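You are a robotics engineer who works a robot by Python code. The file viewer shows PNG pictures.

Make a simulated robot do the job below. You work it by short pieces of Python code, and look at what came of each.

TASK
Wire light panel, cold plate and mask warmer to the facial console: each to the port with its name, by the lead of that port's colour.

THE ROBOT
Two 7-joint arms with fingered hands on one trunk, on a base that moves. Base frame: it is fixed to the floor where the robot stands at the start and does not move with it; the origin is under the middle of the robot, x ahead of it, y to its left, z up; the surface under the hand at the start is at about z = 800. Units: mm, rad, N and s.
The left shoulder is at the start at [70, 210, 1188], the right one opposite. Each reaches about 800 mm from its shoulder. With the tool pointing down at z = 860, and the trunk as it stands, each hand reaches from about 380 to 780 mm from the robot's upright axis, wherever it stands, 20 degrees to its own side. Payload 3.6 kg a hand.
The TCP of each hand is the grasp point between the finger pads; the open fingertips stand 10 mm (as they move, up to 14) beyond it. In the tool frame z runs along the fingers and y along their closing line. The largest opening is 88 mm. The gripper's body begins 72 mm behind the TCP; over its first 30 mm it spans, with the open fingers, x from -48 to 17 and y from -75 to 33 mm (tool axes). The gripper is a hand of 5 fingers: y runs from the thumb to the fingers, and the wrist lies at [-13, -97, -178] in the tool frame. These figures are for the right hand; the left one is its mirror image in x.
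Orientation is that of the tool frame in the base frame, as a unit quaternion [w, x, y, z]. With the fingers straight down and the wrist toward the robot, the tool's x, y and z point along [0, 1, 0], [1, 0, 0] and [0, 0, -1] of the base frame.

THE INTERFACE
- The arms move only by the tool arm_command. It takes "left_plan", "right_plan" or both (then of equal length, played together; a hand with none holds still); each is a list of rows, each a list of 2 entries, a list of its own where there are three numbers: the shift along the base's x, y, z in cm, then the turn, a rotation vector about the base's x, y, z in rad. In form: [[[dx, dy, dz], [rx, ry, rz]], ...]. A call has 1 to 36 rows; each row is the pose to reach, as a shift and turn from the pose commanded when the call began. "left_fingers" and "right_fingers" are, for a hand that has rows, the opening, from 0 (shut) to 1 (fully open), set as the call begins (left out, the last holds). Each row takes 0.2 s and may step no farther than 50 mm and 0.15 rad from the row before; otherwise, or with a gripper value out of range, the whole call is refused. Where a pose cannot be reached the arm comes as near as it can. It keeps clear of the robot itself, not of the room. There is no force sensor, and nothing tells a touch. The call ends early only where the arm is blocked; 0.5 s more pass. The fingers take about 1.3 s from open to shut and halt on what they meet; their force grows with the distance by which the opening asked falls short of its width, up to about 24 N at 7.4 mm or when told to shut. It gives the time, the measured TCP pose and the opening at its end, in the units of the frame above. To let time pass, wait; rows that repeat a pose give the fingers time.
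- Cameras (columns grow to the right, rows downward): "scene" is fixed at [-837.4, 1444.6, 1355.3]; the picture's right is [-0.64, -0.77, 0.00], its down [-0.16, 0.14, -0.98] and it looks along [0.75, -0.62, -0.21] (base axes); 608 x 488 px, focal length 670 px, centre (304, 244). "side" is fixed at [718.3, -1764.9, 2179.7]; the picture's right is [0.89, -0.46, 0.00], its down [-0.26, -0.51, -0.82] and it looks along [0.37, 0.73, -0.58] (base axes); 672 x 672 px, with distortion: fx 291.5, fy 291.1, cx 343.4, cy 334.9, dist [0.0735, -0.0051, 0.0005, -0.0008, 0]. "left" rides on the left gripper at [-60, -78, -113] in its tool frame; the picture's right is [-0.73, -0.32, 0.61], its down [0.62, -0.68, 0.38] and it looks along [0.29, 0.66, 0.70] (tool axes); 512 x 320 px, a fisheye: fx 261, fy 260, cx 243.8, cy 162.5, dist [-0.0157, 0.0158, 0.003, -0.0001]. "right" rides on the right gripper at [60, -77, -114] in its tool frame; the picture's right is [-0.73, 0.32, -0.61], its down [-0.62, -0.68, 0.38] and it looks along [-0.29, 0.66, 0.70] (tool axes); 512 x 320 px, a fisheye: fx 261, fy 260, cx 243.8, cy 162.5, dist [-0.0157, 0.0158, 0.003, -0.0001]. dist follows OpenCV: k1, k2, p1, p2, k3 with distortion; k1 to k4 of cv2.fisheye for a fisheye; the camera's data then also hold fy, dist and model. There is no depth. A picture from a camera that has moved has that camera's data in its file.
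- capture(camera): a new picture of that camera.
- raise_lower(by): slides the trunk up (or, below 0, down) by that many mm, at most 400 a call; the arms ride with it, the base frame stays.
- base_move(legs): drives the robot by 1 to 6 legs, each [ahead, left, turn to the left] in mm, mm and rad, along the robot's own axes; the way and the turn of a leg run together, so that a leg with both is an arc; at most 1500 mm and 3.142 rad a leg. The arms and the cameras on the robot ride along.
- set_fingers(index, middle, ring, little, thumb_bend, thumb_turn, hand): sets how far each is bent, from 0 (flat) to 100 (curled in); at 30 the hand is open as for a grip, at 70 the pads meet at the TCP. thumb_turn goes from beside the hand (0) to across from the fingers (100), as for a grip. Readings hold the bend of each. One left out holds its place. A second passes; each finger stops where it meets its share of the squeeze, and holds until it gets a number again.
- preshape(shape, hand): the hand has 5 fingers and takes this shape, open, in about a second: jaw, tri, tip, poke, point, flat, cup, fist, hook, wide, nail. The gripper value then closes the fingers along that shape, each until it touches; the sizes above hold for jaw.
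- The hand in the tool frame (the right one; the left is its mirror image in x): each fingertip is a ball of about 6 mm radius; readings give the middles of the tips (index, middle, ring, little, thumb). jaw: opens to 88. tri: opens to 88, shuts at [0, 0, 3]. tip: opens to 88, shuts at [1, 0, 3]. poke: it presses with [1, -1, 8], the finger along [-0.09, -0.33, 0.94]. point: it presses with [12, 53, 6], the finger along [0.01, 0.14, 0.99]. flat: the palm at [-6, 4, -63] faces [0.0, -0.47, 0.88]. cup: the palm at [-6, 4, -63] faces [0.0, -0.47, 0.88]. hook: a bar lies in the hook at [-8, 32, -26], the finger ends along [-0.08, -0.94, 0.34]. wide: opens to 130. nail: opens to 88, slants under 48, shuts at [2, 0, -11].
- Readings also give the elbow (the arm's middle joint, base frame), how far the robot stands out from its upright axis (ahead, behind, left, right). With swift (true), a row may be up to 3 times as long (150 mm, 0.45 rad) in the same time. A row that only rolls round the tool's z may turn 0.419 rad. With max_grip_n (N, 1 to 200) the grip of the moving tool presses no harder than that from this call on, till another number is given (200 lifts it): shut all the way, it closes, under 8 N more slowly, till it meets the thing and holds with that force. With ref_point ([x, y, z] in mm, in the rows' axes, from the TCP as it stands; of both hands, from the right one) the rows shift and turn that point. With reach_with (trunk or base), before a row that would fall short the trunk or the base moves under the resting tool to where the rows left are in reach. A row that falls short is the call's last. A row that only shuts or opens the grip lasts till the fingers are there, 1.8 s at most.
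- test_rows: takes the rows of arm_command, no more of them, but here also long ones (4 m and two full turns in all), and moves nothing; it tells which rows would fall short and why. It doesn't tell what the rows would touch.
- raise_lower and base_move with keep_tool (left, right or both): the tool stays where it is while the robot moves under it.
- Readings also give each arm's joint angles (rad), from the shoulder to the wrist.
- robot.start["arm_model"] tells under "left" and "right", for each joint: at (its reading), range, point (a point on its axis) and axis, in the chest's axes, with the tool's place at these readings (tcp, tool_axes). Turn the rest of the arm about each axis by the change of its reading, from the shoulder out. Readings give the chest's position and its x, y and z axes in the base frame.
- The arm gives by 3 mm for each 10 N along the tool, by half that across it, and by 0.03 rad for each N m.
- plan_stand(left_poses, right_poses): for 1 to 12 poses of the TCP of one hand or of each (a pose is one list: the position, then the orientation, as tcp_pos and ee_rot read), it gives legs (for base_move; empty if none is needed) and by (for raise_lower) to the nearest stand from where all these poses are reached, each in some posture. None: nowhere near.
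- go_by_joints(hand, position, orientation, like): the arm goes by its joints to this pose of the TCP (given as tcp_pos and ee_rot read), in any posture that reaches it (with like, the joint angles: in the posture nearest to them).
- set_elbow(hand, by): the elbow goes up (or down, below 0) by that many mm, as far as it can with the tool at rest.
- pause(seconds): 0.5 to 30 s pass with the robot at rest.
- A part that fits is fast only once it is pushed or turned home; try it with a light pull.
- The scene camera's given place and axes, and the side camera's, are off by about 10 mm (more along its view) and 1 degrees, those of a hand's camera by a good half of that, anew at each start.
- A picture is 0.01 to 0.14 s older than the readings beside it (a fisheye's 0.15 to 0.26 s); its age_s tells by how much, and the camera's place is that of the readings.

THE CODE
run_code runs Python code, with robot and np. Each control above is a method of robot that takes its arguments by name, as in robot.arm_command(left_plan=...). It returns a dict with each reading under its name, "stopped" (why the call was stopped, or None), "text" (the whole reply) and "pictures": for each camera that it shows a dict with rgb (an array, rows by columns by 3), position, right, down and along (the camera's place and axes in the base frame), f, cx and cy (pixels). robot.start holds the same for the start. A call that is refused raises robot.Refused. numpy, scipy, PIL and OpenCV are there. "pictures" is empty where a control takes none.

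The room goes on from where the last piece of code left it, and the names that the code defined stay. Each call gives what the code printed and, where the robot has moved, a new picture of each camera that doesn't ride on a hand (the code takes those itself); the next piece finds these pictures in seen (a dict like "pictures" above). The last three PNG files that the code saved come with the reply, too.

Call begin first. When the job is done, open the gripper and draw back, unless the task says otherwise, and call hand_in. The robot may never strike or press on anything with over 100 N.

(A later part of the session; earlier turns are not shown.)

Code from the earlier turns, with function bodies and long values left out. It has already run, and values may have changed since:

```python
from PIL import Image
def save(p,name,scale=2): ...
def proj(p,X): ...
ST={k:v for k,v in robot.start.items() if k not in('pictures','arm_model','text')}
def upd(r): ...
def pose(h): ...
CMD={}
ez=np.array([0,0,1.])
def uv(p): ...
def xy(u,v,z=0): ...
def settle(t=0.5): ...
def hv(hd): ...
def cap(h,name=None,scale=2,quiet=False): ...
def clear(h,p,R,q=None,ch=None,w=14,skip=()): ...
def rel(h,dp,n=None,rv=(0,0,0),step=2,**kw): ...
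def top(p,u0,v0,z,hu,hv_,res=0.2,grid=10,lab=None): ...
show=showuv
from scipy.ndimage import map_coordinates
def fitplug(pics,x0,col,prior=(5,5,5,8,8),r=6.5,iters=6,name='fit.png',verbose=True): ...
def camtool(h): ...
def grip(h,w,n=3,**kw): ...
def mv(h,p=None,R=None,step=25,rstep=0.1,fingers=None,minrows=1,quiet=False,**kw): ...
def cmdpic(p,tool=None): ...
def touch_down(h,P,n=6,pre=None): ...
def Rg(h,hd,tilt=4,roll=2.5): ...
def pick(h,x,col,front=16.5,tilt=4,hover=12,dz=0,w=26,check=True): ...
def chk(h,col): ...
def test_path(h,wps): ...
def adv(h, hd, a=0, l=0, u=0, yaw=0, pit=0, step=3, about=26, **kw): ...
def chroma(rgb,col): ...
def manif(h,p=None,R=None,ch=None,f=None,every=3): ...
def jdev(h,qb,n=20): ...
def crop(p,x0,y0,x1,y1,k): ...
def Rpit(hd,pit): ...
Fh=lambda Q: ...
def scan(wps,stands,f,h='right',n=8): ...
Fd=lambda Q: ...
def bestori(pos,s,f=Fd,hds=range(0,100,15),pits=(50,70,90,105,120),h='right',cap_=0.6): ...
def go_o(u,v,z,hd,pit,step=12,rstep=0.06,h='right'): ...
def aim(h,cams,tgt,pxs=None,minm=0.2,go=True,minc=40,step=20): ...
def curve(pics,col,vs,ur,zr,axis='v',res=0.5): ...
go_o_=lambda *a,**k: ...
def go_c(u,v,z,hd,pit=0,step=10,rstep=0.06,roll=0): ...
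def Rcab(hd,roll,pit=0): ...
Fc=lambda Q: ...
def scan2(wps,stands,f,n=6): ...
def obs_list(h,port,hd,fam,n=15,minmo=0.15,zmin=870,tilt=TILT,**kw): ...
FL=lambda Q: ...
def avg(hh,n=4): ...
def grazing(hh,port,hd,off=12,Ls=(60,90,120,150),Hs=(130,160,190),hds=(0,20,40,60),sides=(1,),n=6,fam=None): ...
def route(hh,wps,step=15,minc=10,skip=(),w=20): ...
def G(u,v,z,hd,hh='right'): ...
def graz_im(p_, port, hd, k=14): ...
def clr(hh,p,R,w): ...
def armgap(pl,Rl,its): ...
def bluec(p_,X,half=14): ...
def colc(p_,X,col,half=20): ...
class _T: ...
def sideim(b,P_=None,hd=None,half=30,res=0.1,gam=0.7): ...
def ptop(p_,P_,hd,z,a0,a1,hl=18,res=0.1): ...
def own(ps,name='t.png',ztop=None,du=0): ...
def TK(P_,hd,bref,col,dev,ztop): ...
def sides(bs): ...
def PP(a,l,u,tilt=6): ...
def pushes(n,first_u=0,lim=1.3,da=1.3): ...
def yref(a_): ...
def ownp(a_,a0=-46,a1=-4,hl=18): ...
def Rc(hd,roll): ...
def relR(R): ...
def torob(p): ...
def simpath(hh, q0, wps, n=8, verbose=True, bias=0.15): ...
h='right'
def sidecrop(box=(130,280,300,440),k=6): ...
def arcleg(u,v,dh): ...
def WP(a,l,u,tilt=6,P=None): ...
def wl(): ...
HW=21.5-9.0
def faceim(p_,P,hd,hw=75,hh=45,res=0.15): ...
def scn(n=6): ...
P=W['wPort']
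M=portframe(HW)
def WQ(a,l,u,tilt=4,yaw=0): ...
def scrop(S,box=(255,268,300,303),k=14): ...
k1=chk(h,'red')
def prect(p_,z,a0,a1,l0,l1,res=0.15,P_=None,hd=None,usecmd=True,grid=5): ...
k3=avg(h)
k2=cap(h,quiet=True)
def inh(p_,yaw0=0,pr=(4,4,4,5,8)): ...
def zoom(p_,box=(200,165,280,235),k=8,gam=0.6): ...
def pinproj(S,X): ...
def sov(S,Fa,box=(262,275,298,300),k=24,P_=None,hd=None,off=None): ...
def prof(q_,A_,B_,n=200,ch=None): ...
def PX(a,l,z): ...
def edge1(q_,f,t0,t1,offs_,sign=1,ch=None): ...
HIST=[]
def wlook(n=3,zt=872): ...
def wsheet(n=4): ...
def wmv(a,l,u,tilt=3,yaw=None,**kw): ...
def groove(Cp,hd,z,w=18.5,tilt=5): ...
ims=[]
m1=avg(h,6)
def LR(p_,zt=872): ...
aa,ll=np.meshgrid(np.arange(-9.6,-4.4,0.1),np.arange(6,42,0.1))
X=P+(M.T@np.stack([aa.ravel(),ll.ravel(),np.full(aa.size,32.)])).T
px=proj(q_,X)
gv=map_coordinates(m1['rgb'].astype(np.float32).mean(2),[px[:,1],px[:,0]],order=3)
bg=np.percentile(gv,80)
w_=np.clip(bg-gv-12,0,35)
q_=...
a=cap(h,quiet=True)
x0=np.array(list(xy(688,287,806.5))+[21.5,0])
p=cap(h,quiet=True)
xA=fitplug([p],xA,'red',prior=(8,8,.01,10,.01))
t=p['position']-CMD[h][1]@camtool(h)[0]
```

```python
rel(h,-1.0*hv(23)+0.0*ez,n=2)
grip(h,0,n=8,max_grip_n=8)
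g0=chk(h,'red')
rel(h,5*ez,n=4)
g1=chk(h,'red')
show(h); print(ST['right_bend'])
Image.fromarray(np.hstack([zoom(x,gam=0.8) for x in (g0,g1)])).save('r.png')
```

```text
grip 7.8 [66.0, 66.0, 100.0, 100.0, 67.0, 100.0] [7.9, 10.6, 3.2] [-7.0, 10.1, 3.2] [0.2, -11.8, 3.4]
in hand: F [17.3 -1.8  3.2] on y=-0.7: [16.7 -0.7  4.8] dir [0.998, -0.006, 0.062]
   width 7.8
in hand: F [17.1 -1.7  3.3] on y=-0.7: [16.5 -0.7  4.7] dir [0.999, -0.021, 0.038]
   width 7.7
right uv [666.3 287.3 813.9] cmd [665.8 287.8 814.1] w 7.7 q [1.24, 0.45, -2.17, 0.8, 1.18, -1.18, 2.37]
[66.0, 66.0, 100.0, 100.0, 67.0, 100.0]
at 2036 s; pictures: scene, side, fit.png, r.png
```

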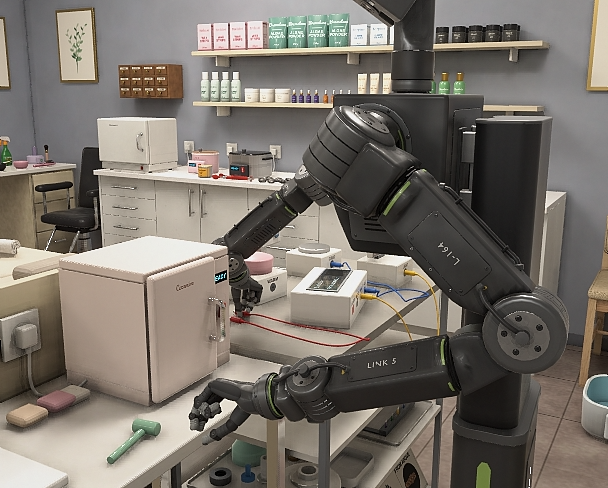

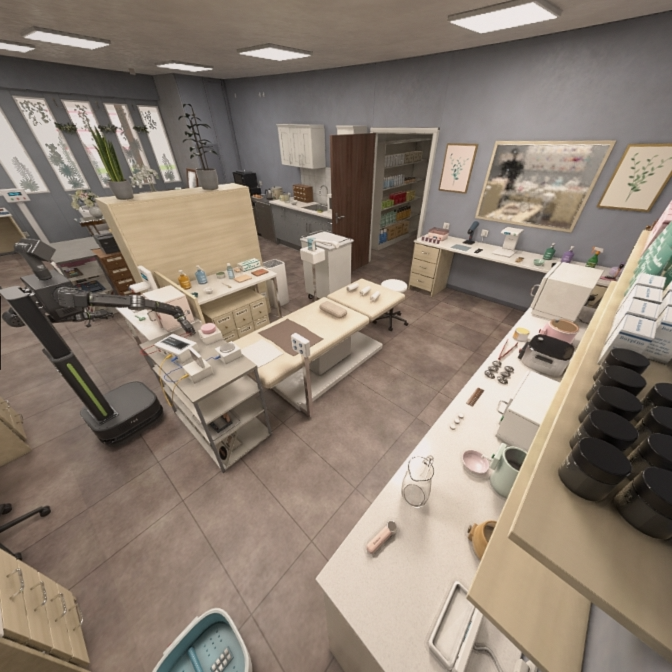

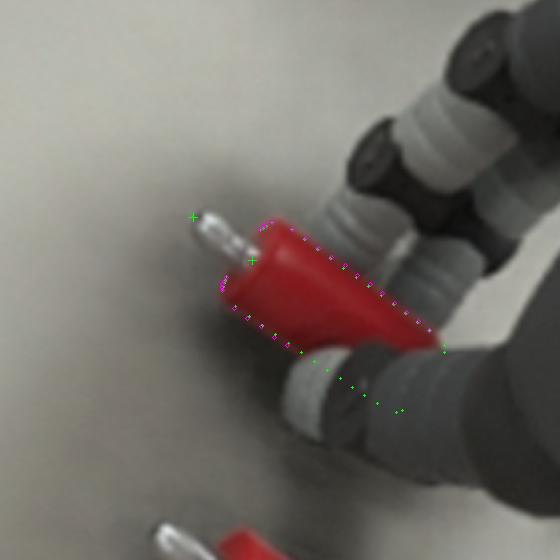

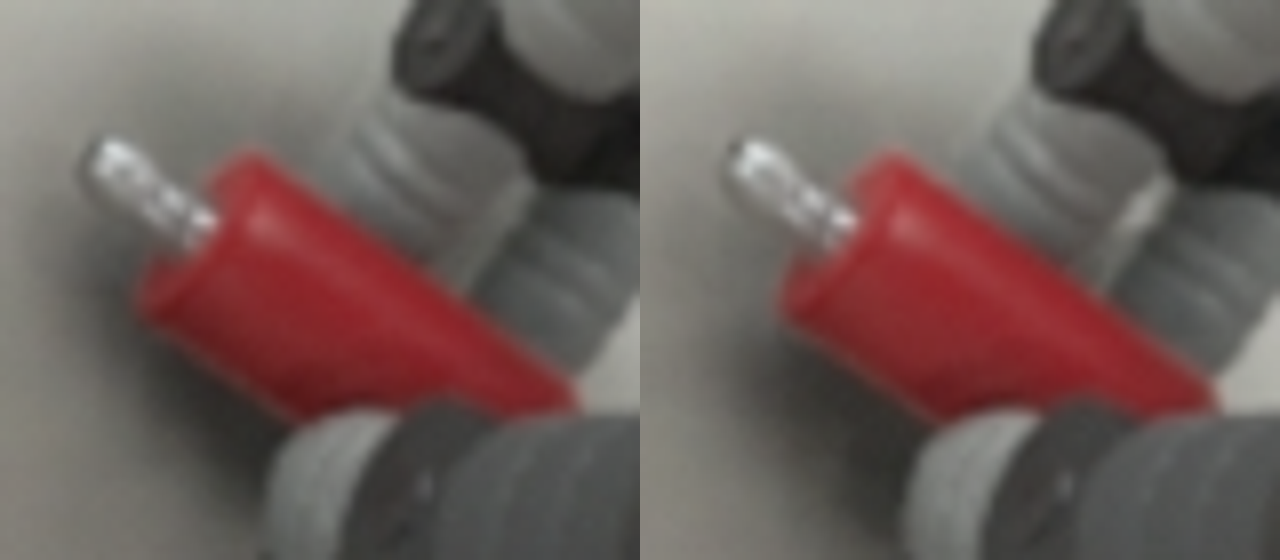

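```python
wps=[G(645,258,812.5,18),WQ(-36,75,-27.5,tilt=3.5),WQ(-35,40,-27.5,tilt=3.5),WQ(-33,10,-27.5,tilt=3.5),WQ(-32,-3,-27.5,tilt=3.5)]
print(test_path(h,wps),[clear(h,*w,w=9,skip=('table',))[0] for w in wps])
gs=[]
for w in wps[:3]:
    mv(h,*w,step=3,rstep=0.03); gs.append(cap(h,quiet=True)); print(ST['right_bend'])
Image.fromarray(np.hstack([zoom(x,k=5,gam=0.8) for x in gs])).save('r.png')
S1=scn(2)
Image.fromarray(S1['rgb'][255:365,215:395].astype(np.uint8)).resize((1260,770),Image.BICUBIC).save('s.png')
```

```text
every row is in reach [(32.0, 'warm', 4), (19.0, 'warm', 4), (18.0, 'warm', 4), (10.0, 'console', 28), (6.0, 'console', 28)]
right uv [644.5 259.4 812.2] cmd [645.  258.  812.5] w 7.7 q [1.25, 0.54, -2.16, 0.89, 1.17, -1.2, 2.43]
[66.0, 67.0, 100.0, 100.0, 67.0, 100.0]
right uv [642.8 216.1 812.6] cmd [643.2 215.2 812.5] w 7.3 q [1.2, 0.55, -2.11, 0.73, 1.22, -1.18, 2.34]
[66.0, 67.0, 100.0, 100.0, 67.0, 100.0]
right uv [636.9 180.6 812. ] cmd [638.7 180.5 812.5] w 6.5 q [1.18, 0.6, -2.09, 0.69, 1.22, -1.14, 2.27]
[66.0, 67.0, 100.0, 100.0, 67.0, 100.0]
at 2046 s; pictures: scene, side, r.png, s.png
```

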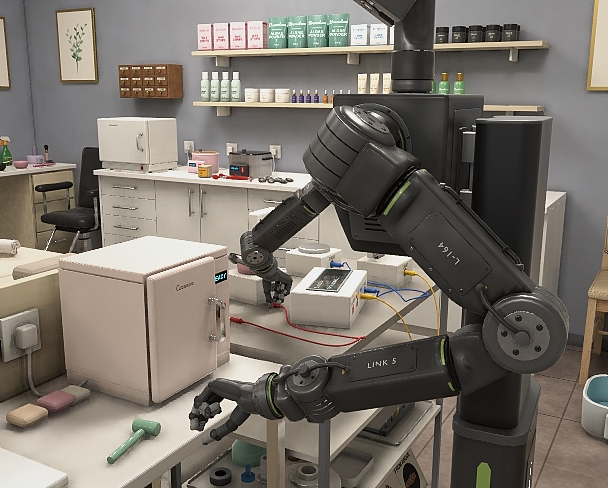

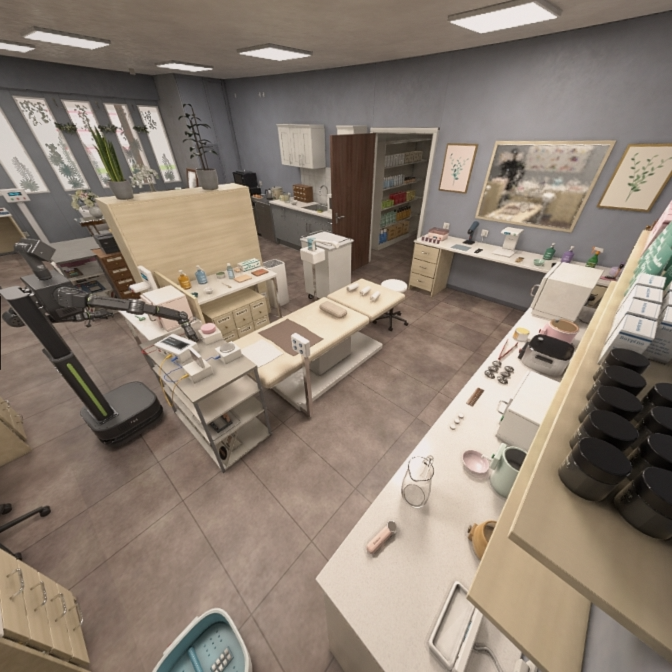

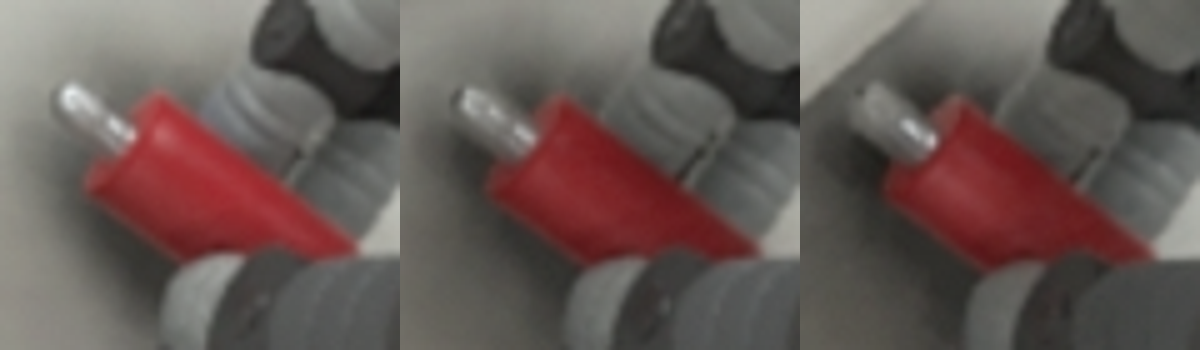

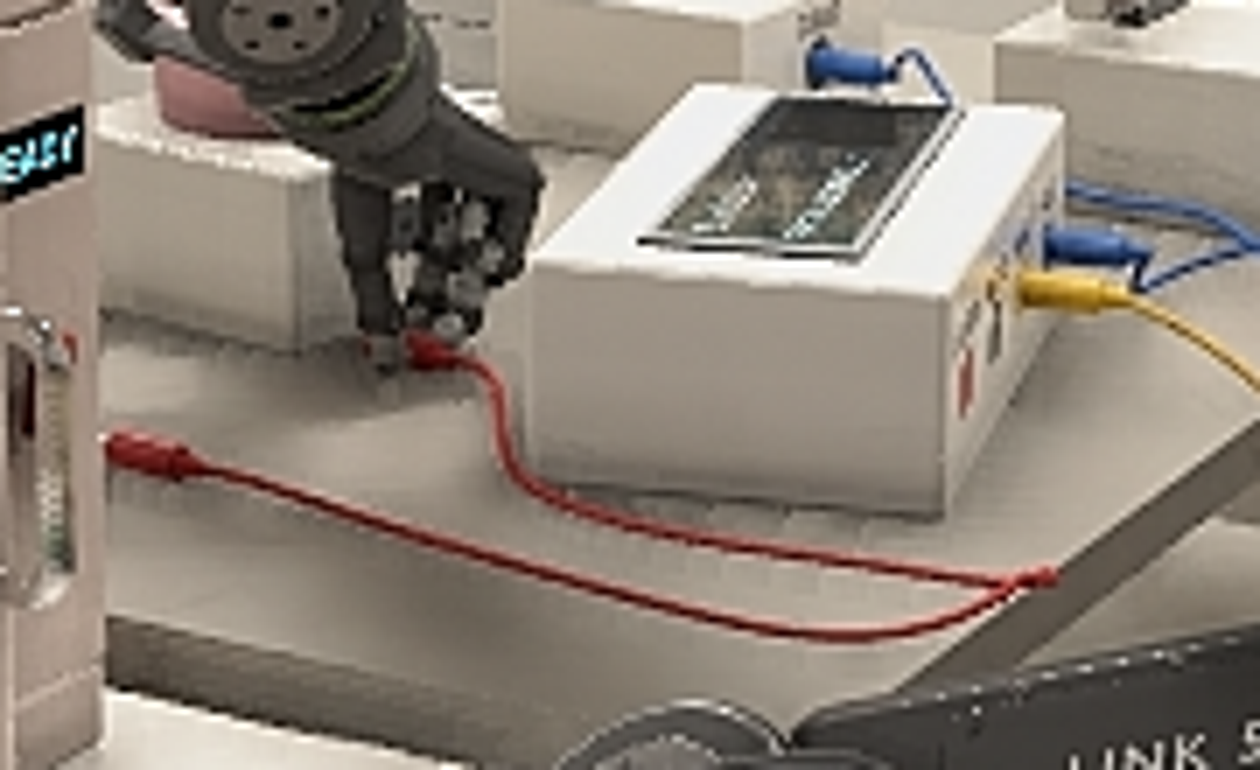

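```python
gs=[]
for w in wps[3:]:
    mv(h,*w,step=2.5,rstep=0.03); gs.append(cap(h,quiet=True)); print(ST['right_bend'])
mv(h,*WQ(-32,1,-28,tilt=3),step=1.5,quiet=True)
mv(h,*WQ(-32,1,-31.7,tilt=2.5),step=1); settle(); gs.append(cap(h,quiet=True)); print(ST['right_bend'],ST['right_fingertips'])
Image.fromarray(np.hstack([zoom(x,k=5,gam=0.8) for x in gs])).save('r.png')
```

```text
right uv [635.2 149.8 811.2] cmd [636.  150.5 812.5] w 7.7 q [1.16, 0.6, -2.12, 0.58, 1.28, -1.07, 2.18]
[67.0, 68.0, 100.0, 100.0, 67.0, 100.0]
right uv [633.6 137.2 811.9] cmd [634.9 137.5 812.5] w 7.8 q [1.14, 0.6, -2.1, 0.53, 1.29, -1.05, 2.14]
[67.0, 68.0, 100.0, 100.0, 67.0, 100.0]
right uv [635.6 140.6 811.4] cmd [635.6 141.5 808.3] w 7.9 q [1.12, 0.56, -2.08, 0.44, 1.31, -1.06, 2.08]
[67.0, 67.0, 100.0, 100.0, 67.0, 100.0] [[6.8, 9.1, 2.5], [-7.1, 9.3, 3.7], [-20.9, -3.5, -55.2], [-30.9, -4.8, -59.2], [0.4, -12.7, 3.0]]
at 2053 s; pictures: scene, side, r.png
```

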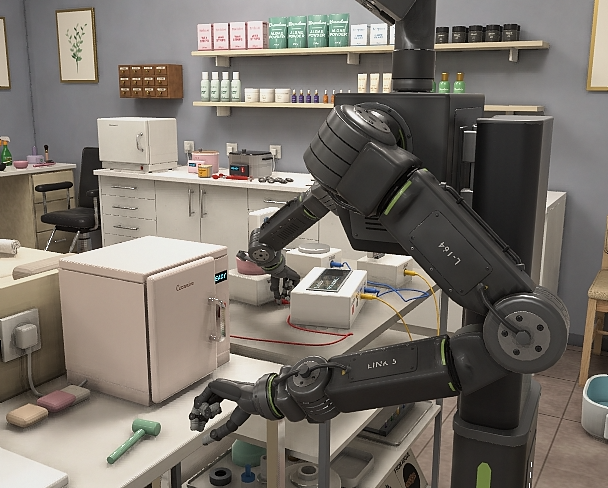

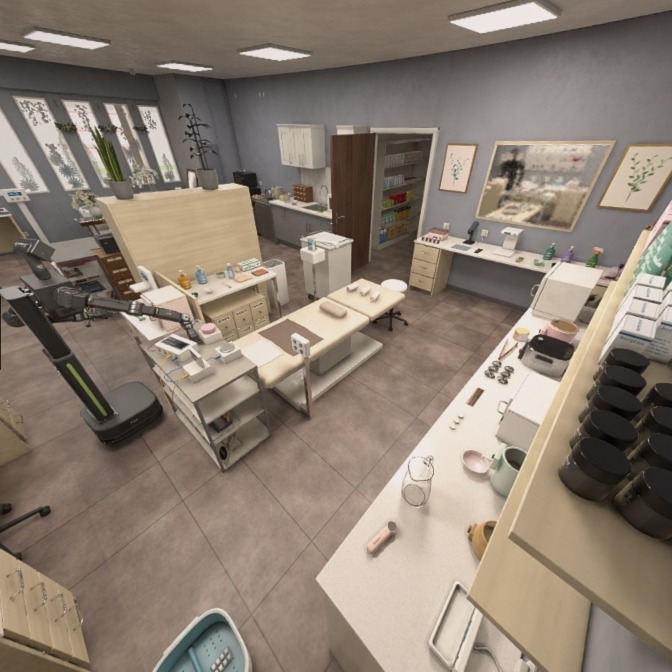

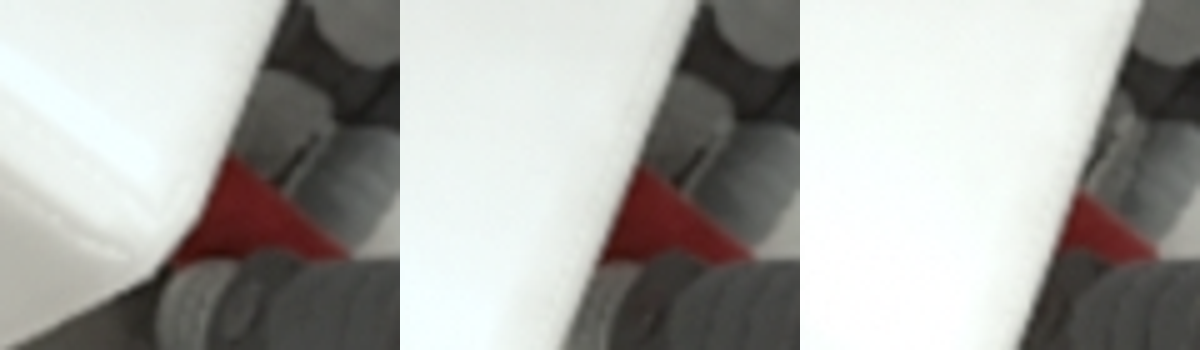

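```python
gs=[cap(h,quiet=True)]
grip(h,0,n=4,max_grip_n=4); show(h); gs.append(cap(h,quiet=True))
grip(h,0,n=5,max_grip_n=8); show(h); gs.append(cap(h,quiet=True))
Image.fromarray(np.hstack([zoom(x,(220,165,300,235),k=5,gam=0.8) for x in gs])).save('r.png')
mv(h,*WQ(-33,1,-24,tilt=3),step=1.5,quiet=True)
mv(h,*WQ(-34,1,3.5,tilt=3),step=2.5)
settle(); g9=avg(h,4); g9['cmd']=CMD[h]; g9['st']=dict(ST); print(ST['right_bend'])
x=inh(g9,2,pr=(4,4,4,3,8))
S1=scn(6); Image.fromarray(sov(S1,-17.5)).save('s.png')
```

```text
grip 7.7 [66.0, 66.0, 100.0, 100.0, 67.0, 100.0] [6.7, 10.9, 3.1] [-7.4, 10.5, 2.7] [0.4, -12.7, 3.0]
right uv [635.2 141.6 810.7] cmd [635.6 141.5 808.3] w 7.7 q [1.12, 0.55, -2.08, 0.44, 1.31, -1.06, 2.08]
grip 7.0 [66.0, 66.0, 100.0, 100.0, 67.0, 100.0] [7.4, 9.9, 3.8] [-7.9, 10.7, 3.7] [0.4, -12.7, 3.0]
right uv [635.5 141.8 810.7] cmd [635.6 141.5 808.3] w 7.0 q [1.12, 0.55, -2.08, 0.44, 1.31, -1.06, 2.08]
right uv [633.3 141.8 842. ] cmd [633.6 141.8 843.5] w 8.2 q [1.25, 0.7, -2.11, 0.76, 1.22, -1.14, 2.22]
[67.0, 68.0, 100.0, 100.0, 66.0, 100.0]
F [17.1 -1.4  3.6] y0 -1.4 dir [0.999, 0.028, -0.025] finger yaw -2.5 w 8.2
   F (ahead,left,up) [-16.7   2.3   0.8] tip [-6.7  2.   1.6] yaw err -1.4 pitch 4.5
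at 2061 s; pictures: scene, side, r.png, fit.png, s.png
```

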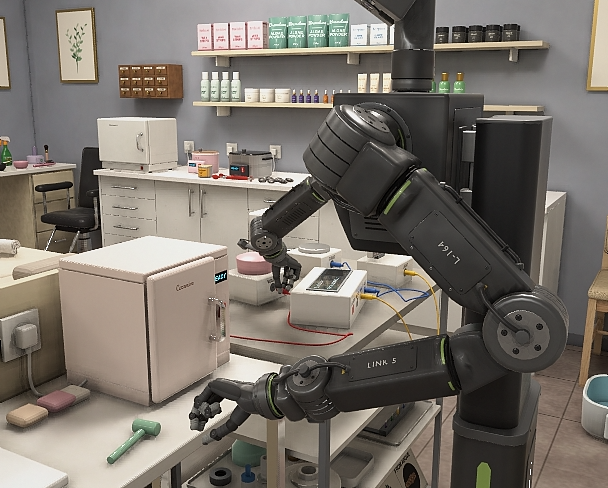

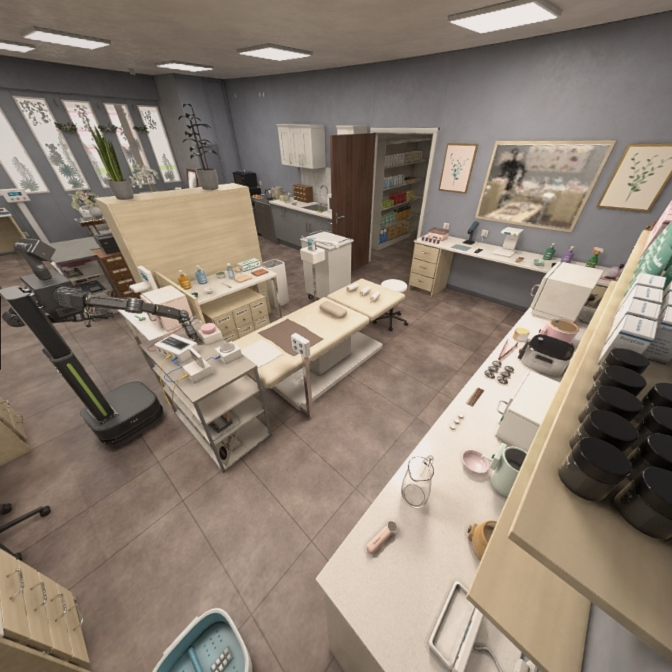

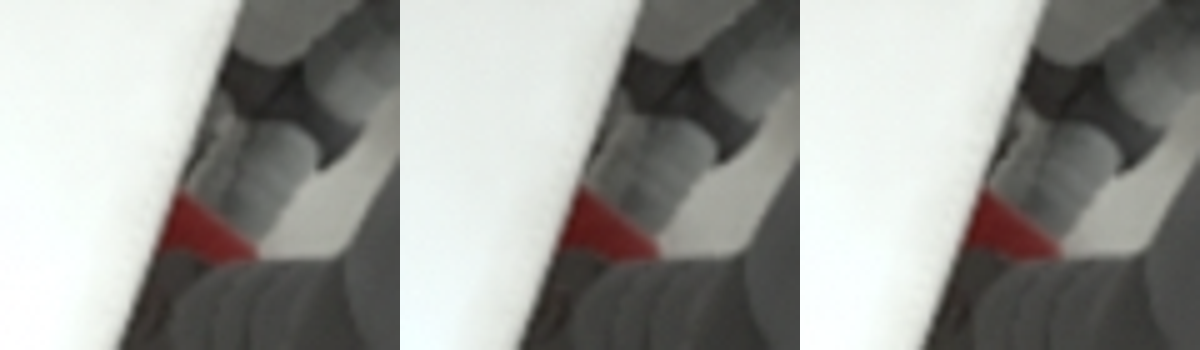

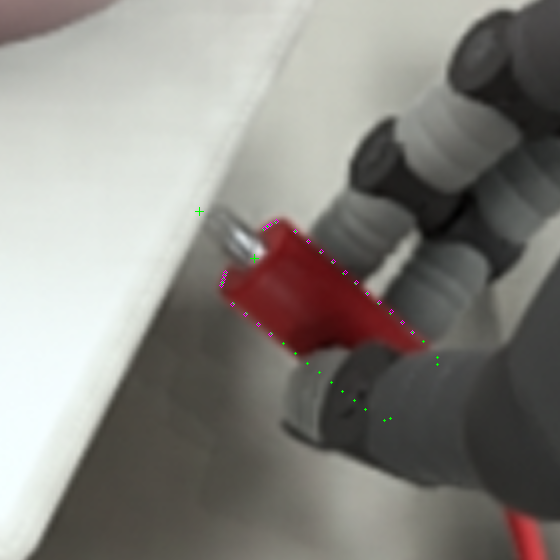

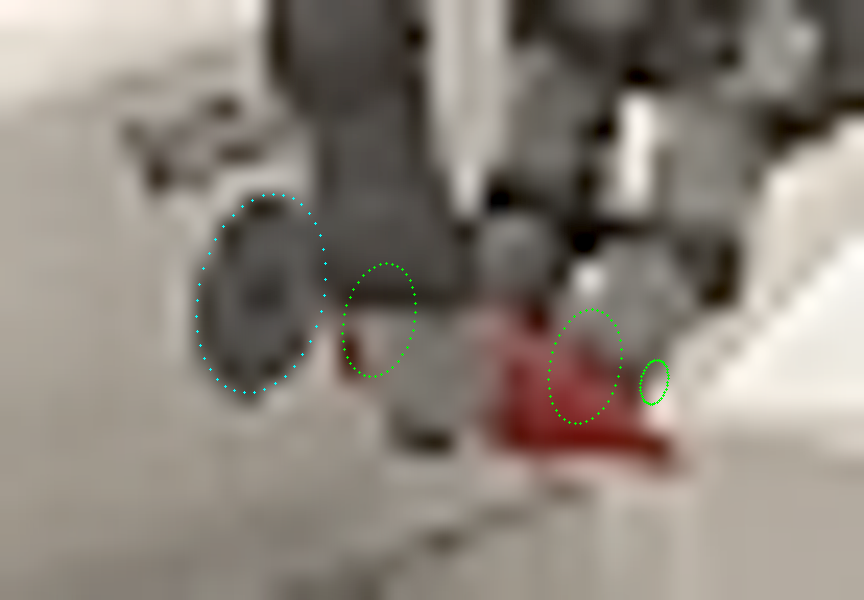

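```python
def lat(p_,tipa=None):
    fa,le,re,c=LR(p_); q_=cmdpic(p_,p_['cmd']); ch=chroma(p_['rgb'],'red'); cc=M@(p_['cmd'][0]-P)
    hid=fa-(c[0]-fa)*34.5/(c[2]-34.5)
    As=[a_ for a_ in cc[0]+np.arange(4,15.1,1.0) if a_<hid-2]
    Lh=[edge1(q_,lambda t,o:PX(o,t,840),cc[1]+3,cc[1]+16,(a_,),-1,ch) for a_ in As]
    Ar=[a_ for a_ in cc[0]+np.arange(-9,14.1,1.0) if a_<hid-2]
    Rh_=[edge1(q_,lambda t,o:PX(o,t,840),cc[1]-14,cc[1]-2,(a_,),1,ch) for a_ in Ar]
    k,b=np.polyfit(Ar,Rh_,1); wd=np.median(np.array(Lh)-np.polyval([k,b],As)) if As else 17.3
    tip=cc[0]+25 if tipa is None else tipa
    lp=np.polyval([k,b],tip)+wd/2
    lport=0
    for _ in range(3):
        rho=0.3035-34.5*((c[1]-lport)/c[2]-129.4/170.2)/131.5; lx=le-rho*(le-re); lport=c[1]+(lx-c[1])*c[2]/(c[2]-32)
    print('   L %.1f R %.1f port %.1f tip %.1f -> err %.1f (+ = left/low)  slope %.1f deg width %.1f'%(le,re,lport,lp,lp-lport,np.degrees(np.arctan(k)),wd)); return lp-lport
lat(g9)
adv(h,HW,a=1.5,pit=-3.5,yaw=1.5,step=1.5)
p_=wlook(4); lat(p_); print(ST['right_bend'])
wsheet(1)
S1=scn(6); Image.fromarray(sov(S1,-16)).save('s.png')
```

```text
L 65.2 R -70.7 port -0.3 tip 0.8 -> err 1.1 (+ = left/low)  slope -4.6 deg width 16.6
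cmd [-32.4   0.3   5.1] read [-32.6   0.8   3.2] face 0.4 L 65.4 R -62.4 rear -37.6 rear-face 38.1 TCP-face 32.9 w 6.2 [66.0, 68.0, 100.0, 100.0, 67.0, 100.0]
   L 65.4 R -78.0 port -2.4 tip -0.3 -> err 2.1 (+ = left/low)  slope -7.5 deg width 16.9
[66.0, 68.0, 100.0, 100.0, 67.0, 100.0]
at 2064 s; pictures: scene, side, t.png, s.png
```

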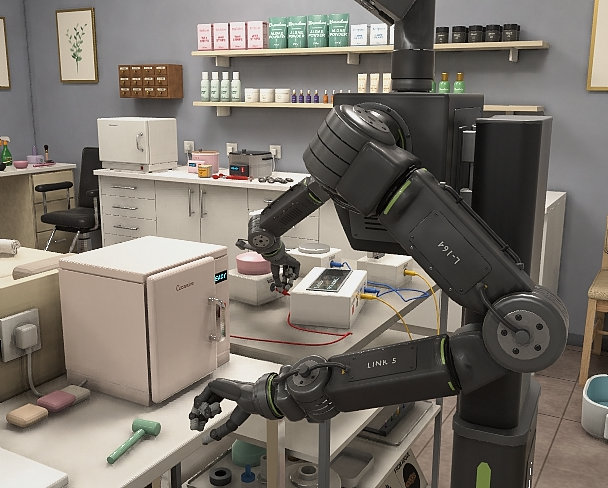

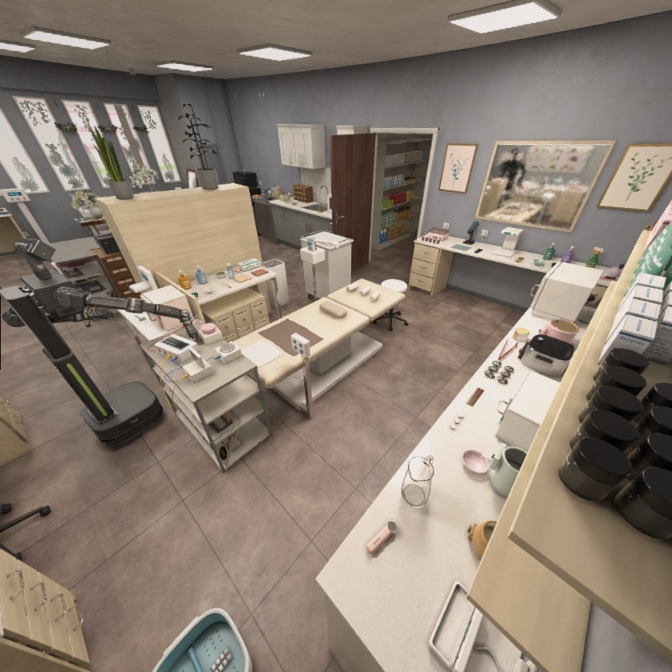

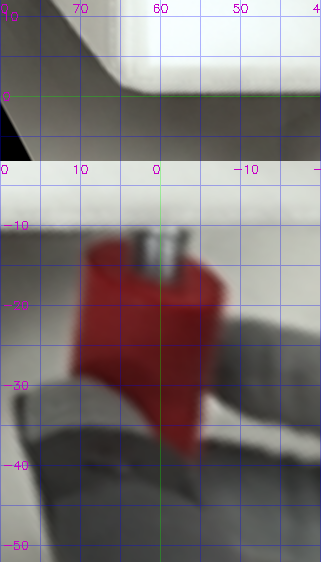

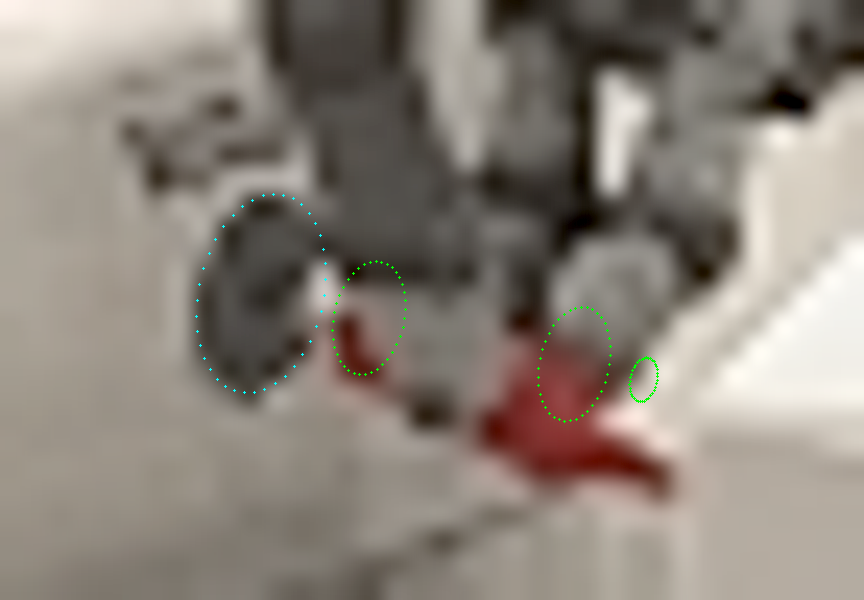

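```python
Image.fromarray(scrop(S1,(262,275,332,340),14)).save('s.png')
save(HIST[-1],'r.png')
x=inh(HIST[-1],2,pr=(4,4,4,3,12))
```

```text
F [17.3 -1.1  3.7] y0 -1.1 dir [0.975, 0.016, -0.223] finger yaw 8.2 w 6.2
   F (ahead,left,up) [-15.2   1.8   1.2] tip [-5.4  2.   3.4] yaw err 1.2 pitch 12.4
at 2064 s; pictures: s.png, r.png, fit.png
```

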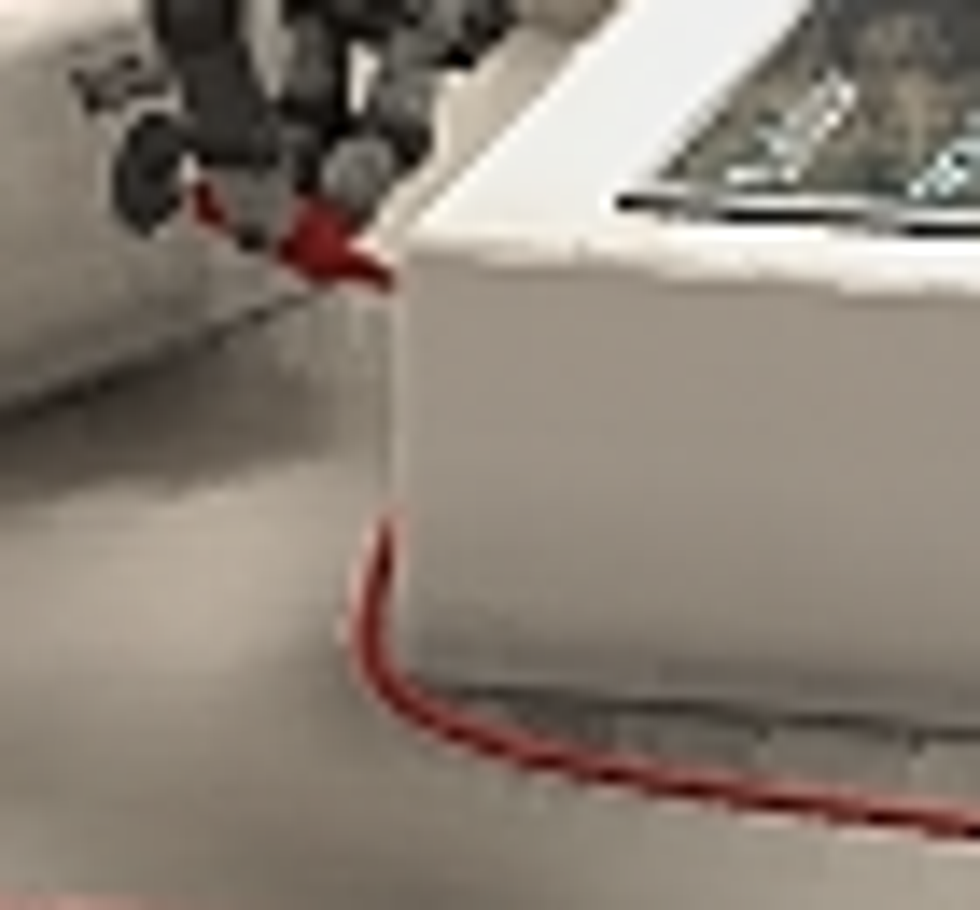

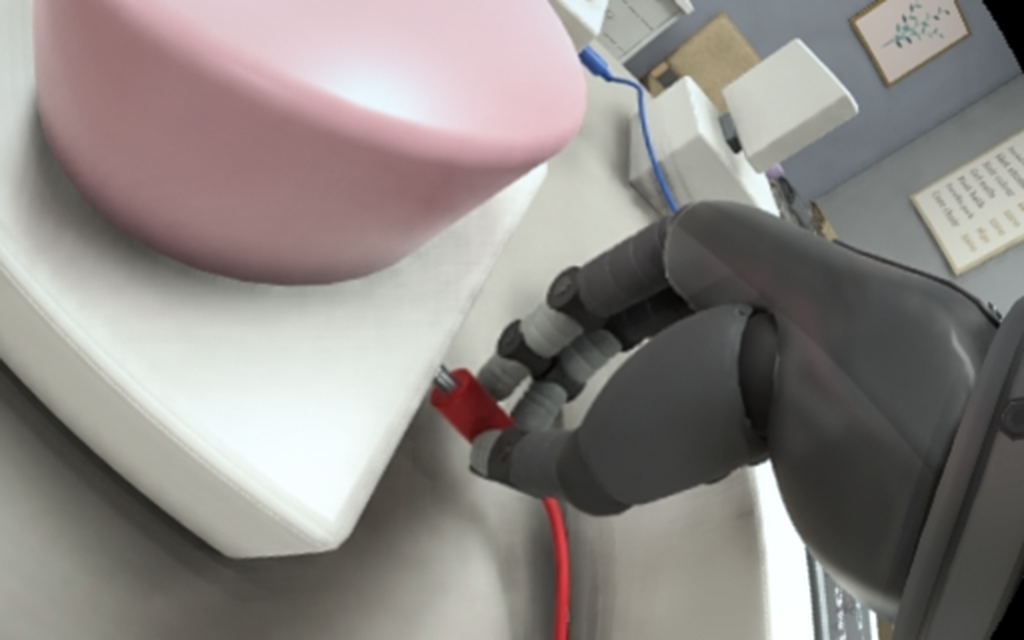

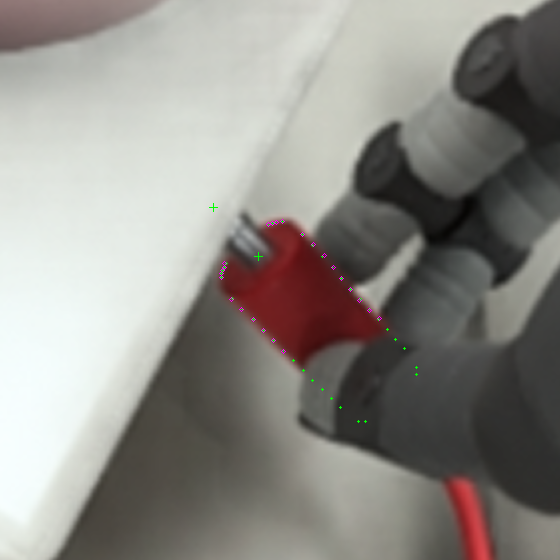

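```python
import matplotlib
try:
    matplotlib.use('Agg'); import matplotlib.pyplot as plt; HAVE=True
except Exception as e: HAVE=False; print(e)
ims=[]
for p_ in (m1,HIST[3],g9,HIST[-1]):
    ims.append(np.hstack([prect(p_,874.5,-6,14,52,76,res=0.05,grid=2),prect(p_,874.5,-6,14,-76,-52,res=0.05,grid=2)]))
Image.fromarray(np.vstack(ims)).resize((722,1203)).save('t.png')
```

```text
Traceback (most recent call last):
  File "code377", line 1, in <module>
    import matplotlib
ModuleNotFoundError: No module named 'matplotlib'
at 2064 s; pictures: none, as the robot has not moved
```

```python
ims=[]
for p_ in (m1,HIST[3],g9,HIST[-1]):
    ims.append(np.hstack([prect(p_,874.5,-5,11,52,76,res=0.05,grid=5),prect(p_,874.5,-5,11,-76,-52,res=0.05,grid=5)]))
Image.fromarray(np.vstack(ims)).save('t.png')
```

```text
at 2064 s; pictures: t.png
```

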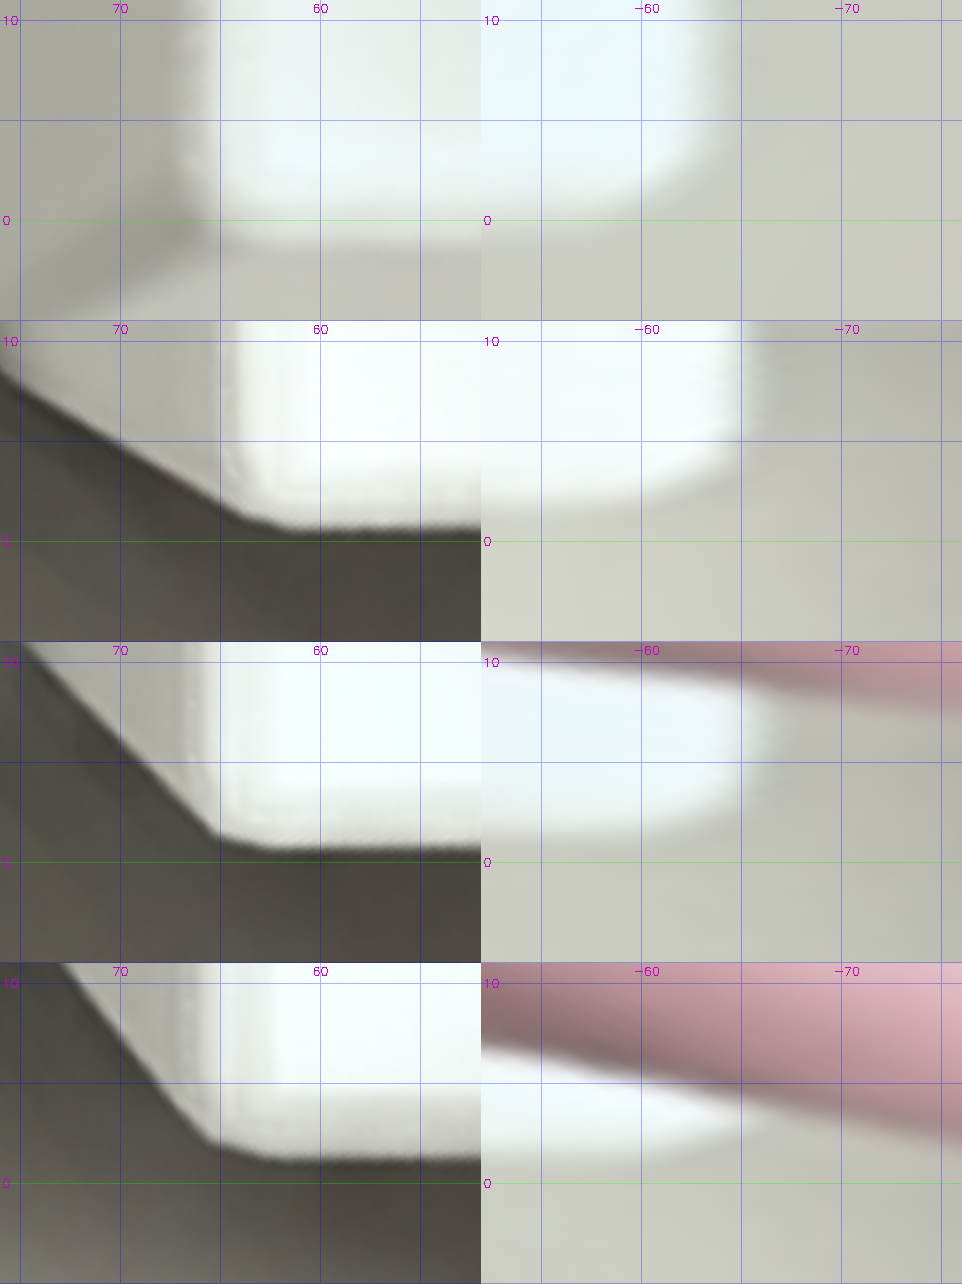

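```python
def WR(a,l,u,tilt=3,yaw=0,roll=2.5): return P+M.T@np.array([a,l,u],float), Rg(h,HW+yaw,tilt=tilt,roll=roll)
print(clear(h,*WR(-30.5,5,-30,6,0,3.5),w=9,skip=('table',)))
mv(h,*WR(-32,4,-22,tilt=5,roll=3.5),step=5,quiet=True)
mv(h,*WR(-30.5,5,-30,tilt=6,roll=3.5),step=2,quiet=True); print(ST['right_bend'],pose(h)[0][2])
mv(h,*WR(-30.5,5,-34,tilt=6,roll=3.5),step=1.5,quiet=True,fingers=0,max_grip_n=4); print(ST['right_bend'],pose(h)[0][2])
k1=cap(h,quiet=True)
grip(h,0,n=3,max_grip_n=7)
k2=cap(h,quiet=True)
mv(h,*WR(-30.5,5,-29.5,tilt=6,roll=3.5),step=2); k3=cap(h,quiet=True); print(ST['right_bend'],ST['right_fingertips'])
Image.fromarray(np.hstack([zoom(x,(210,165,290,235),k=5,gam=0.8) for x in (k1,k2,k3)])).save('r.png')
```

```text
[(8.0, 'console', 28), (14.0, 'warm', 4), (26.0, 'pot', 35)]
!! None err 10.3 {}
[71.0, 71.0, 100.0, 100.0, 70.0, 100.0] 820.1
!! None err 14.5 {}
Traceback (most recent call last):
  File "code379", line 5, in <module>
    mv(h,*WR(-30.5,5,-34,tilt=6,roll=3.5),step=1.5,quiet=True,fingers=0,max_grip_n=4); print(ST['right_bend'],pose(h)[0][2])
    ~~^^^^^^^^^^^^^^^^^^^^^^^^^^^^^^^^^^^^^^^^^^^^^^^^^^^^^^^^^^^^^^^^^^^^^^^^^^^^^^^
  File "code47", line 20, in mv
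    if r['stopped'] or e>12 or 'short' in r['text']:CMD.pop(h);raise RuntimeError('move fell short')
                                                               ^^^^^^^^^^^^^^^^^^^^^^^^^^^^^^^^^^^^^
RuntimeError: move fell short
at 2068 s; pictures: scene, side
```

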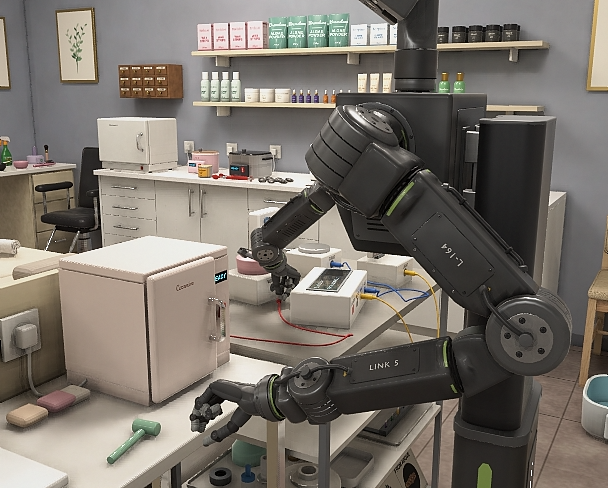

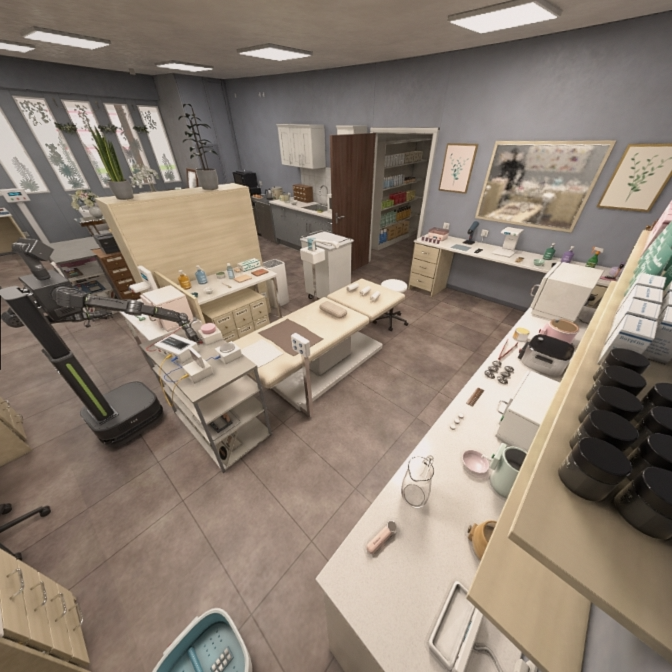

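```python
p,R=pose(h)
r=upd(robot.arm_command(right_plan=[[[0,0,z],[0,0,0]] for z in (0.7,1.5,2.5,3.5,4.5,5.5)]))
CMD.pop(h,None); show(h)
grip(h,25,n=3)
mv(h,*WQ(-50,30,60,tilt=4,yaw=7),step=8)
a=cap(h,'r.png')
Image.fromarray(top(a,620,180,806,80,110,res=0.25,grid=10)).save('t.png')
```

```text
right uv [636.3 144.3 859.6] cmd None w 0.1 q [1.31, 0.76, -2.11, 0.91, 1.13, -1.18, 2.32]
grip 26.0 [59.0, 59.0, 95.0, 96.0, 58.0, 100.0] [6.5, 17.8, 3.0] [-6.6, 19.2, 2.5] [0.4, -18.7, 1.9]
right uv [622.7 174.8 900.8] cmd [622.3 173.  900. ] w 26.0 q [1.45, 0.9, -2.12, 1.25, 1.03, -1.28, 2.34]
pic 969 right [ 536.5  486.6 1007.4]
at 2073 s; pictures: scene, side, r.png, t.png
```

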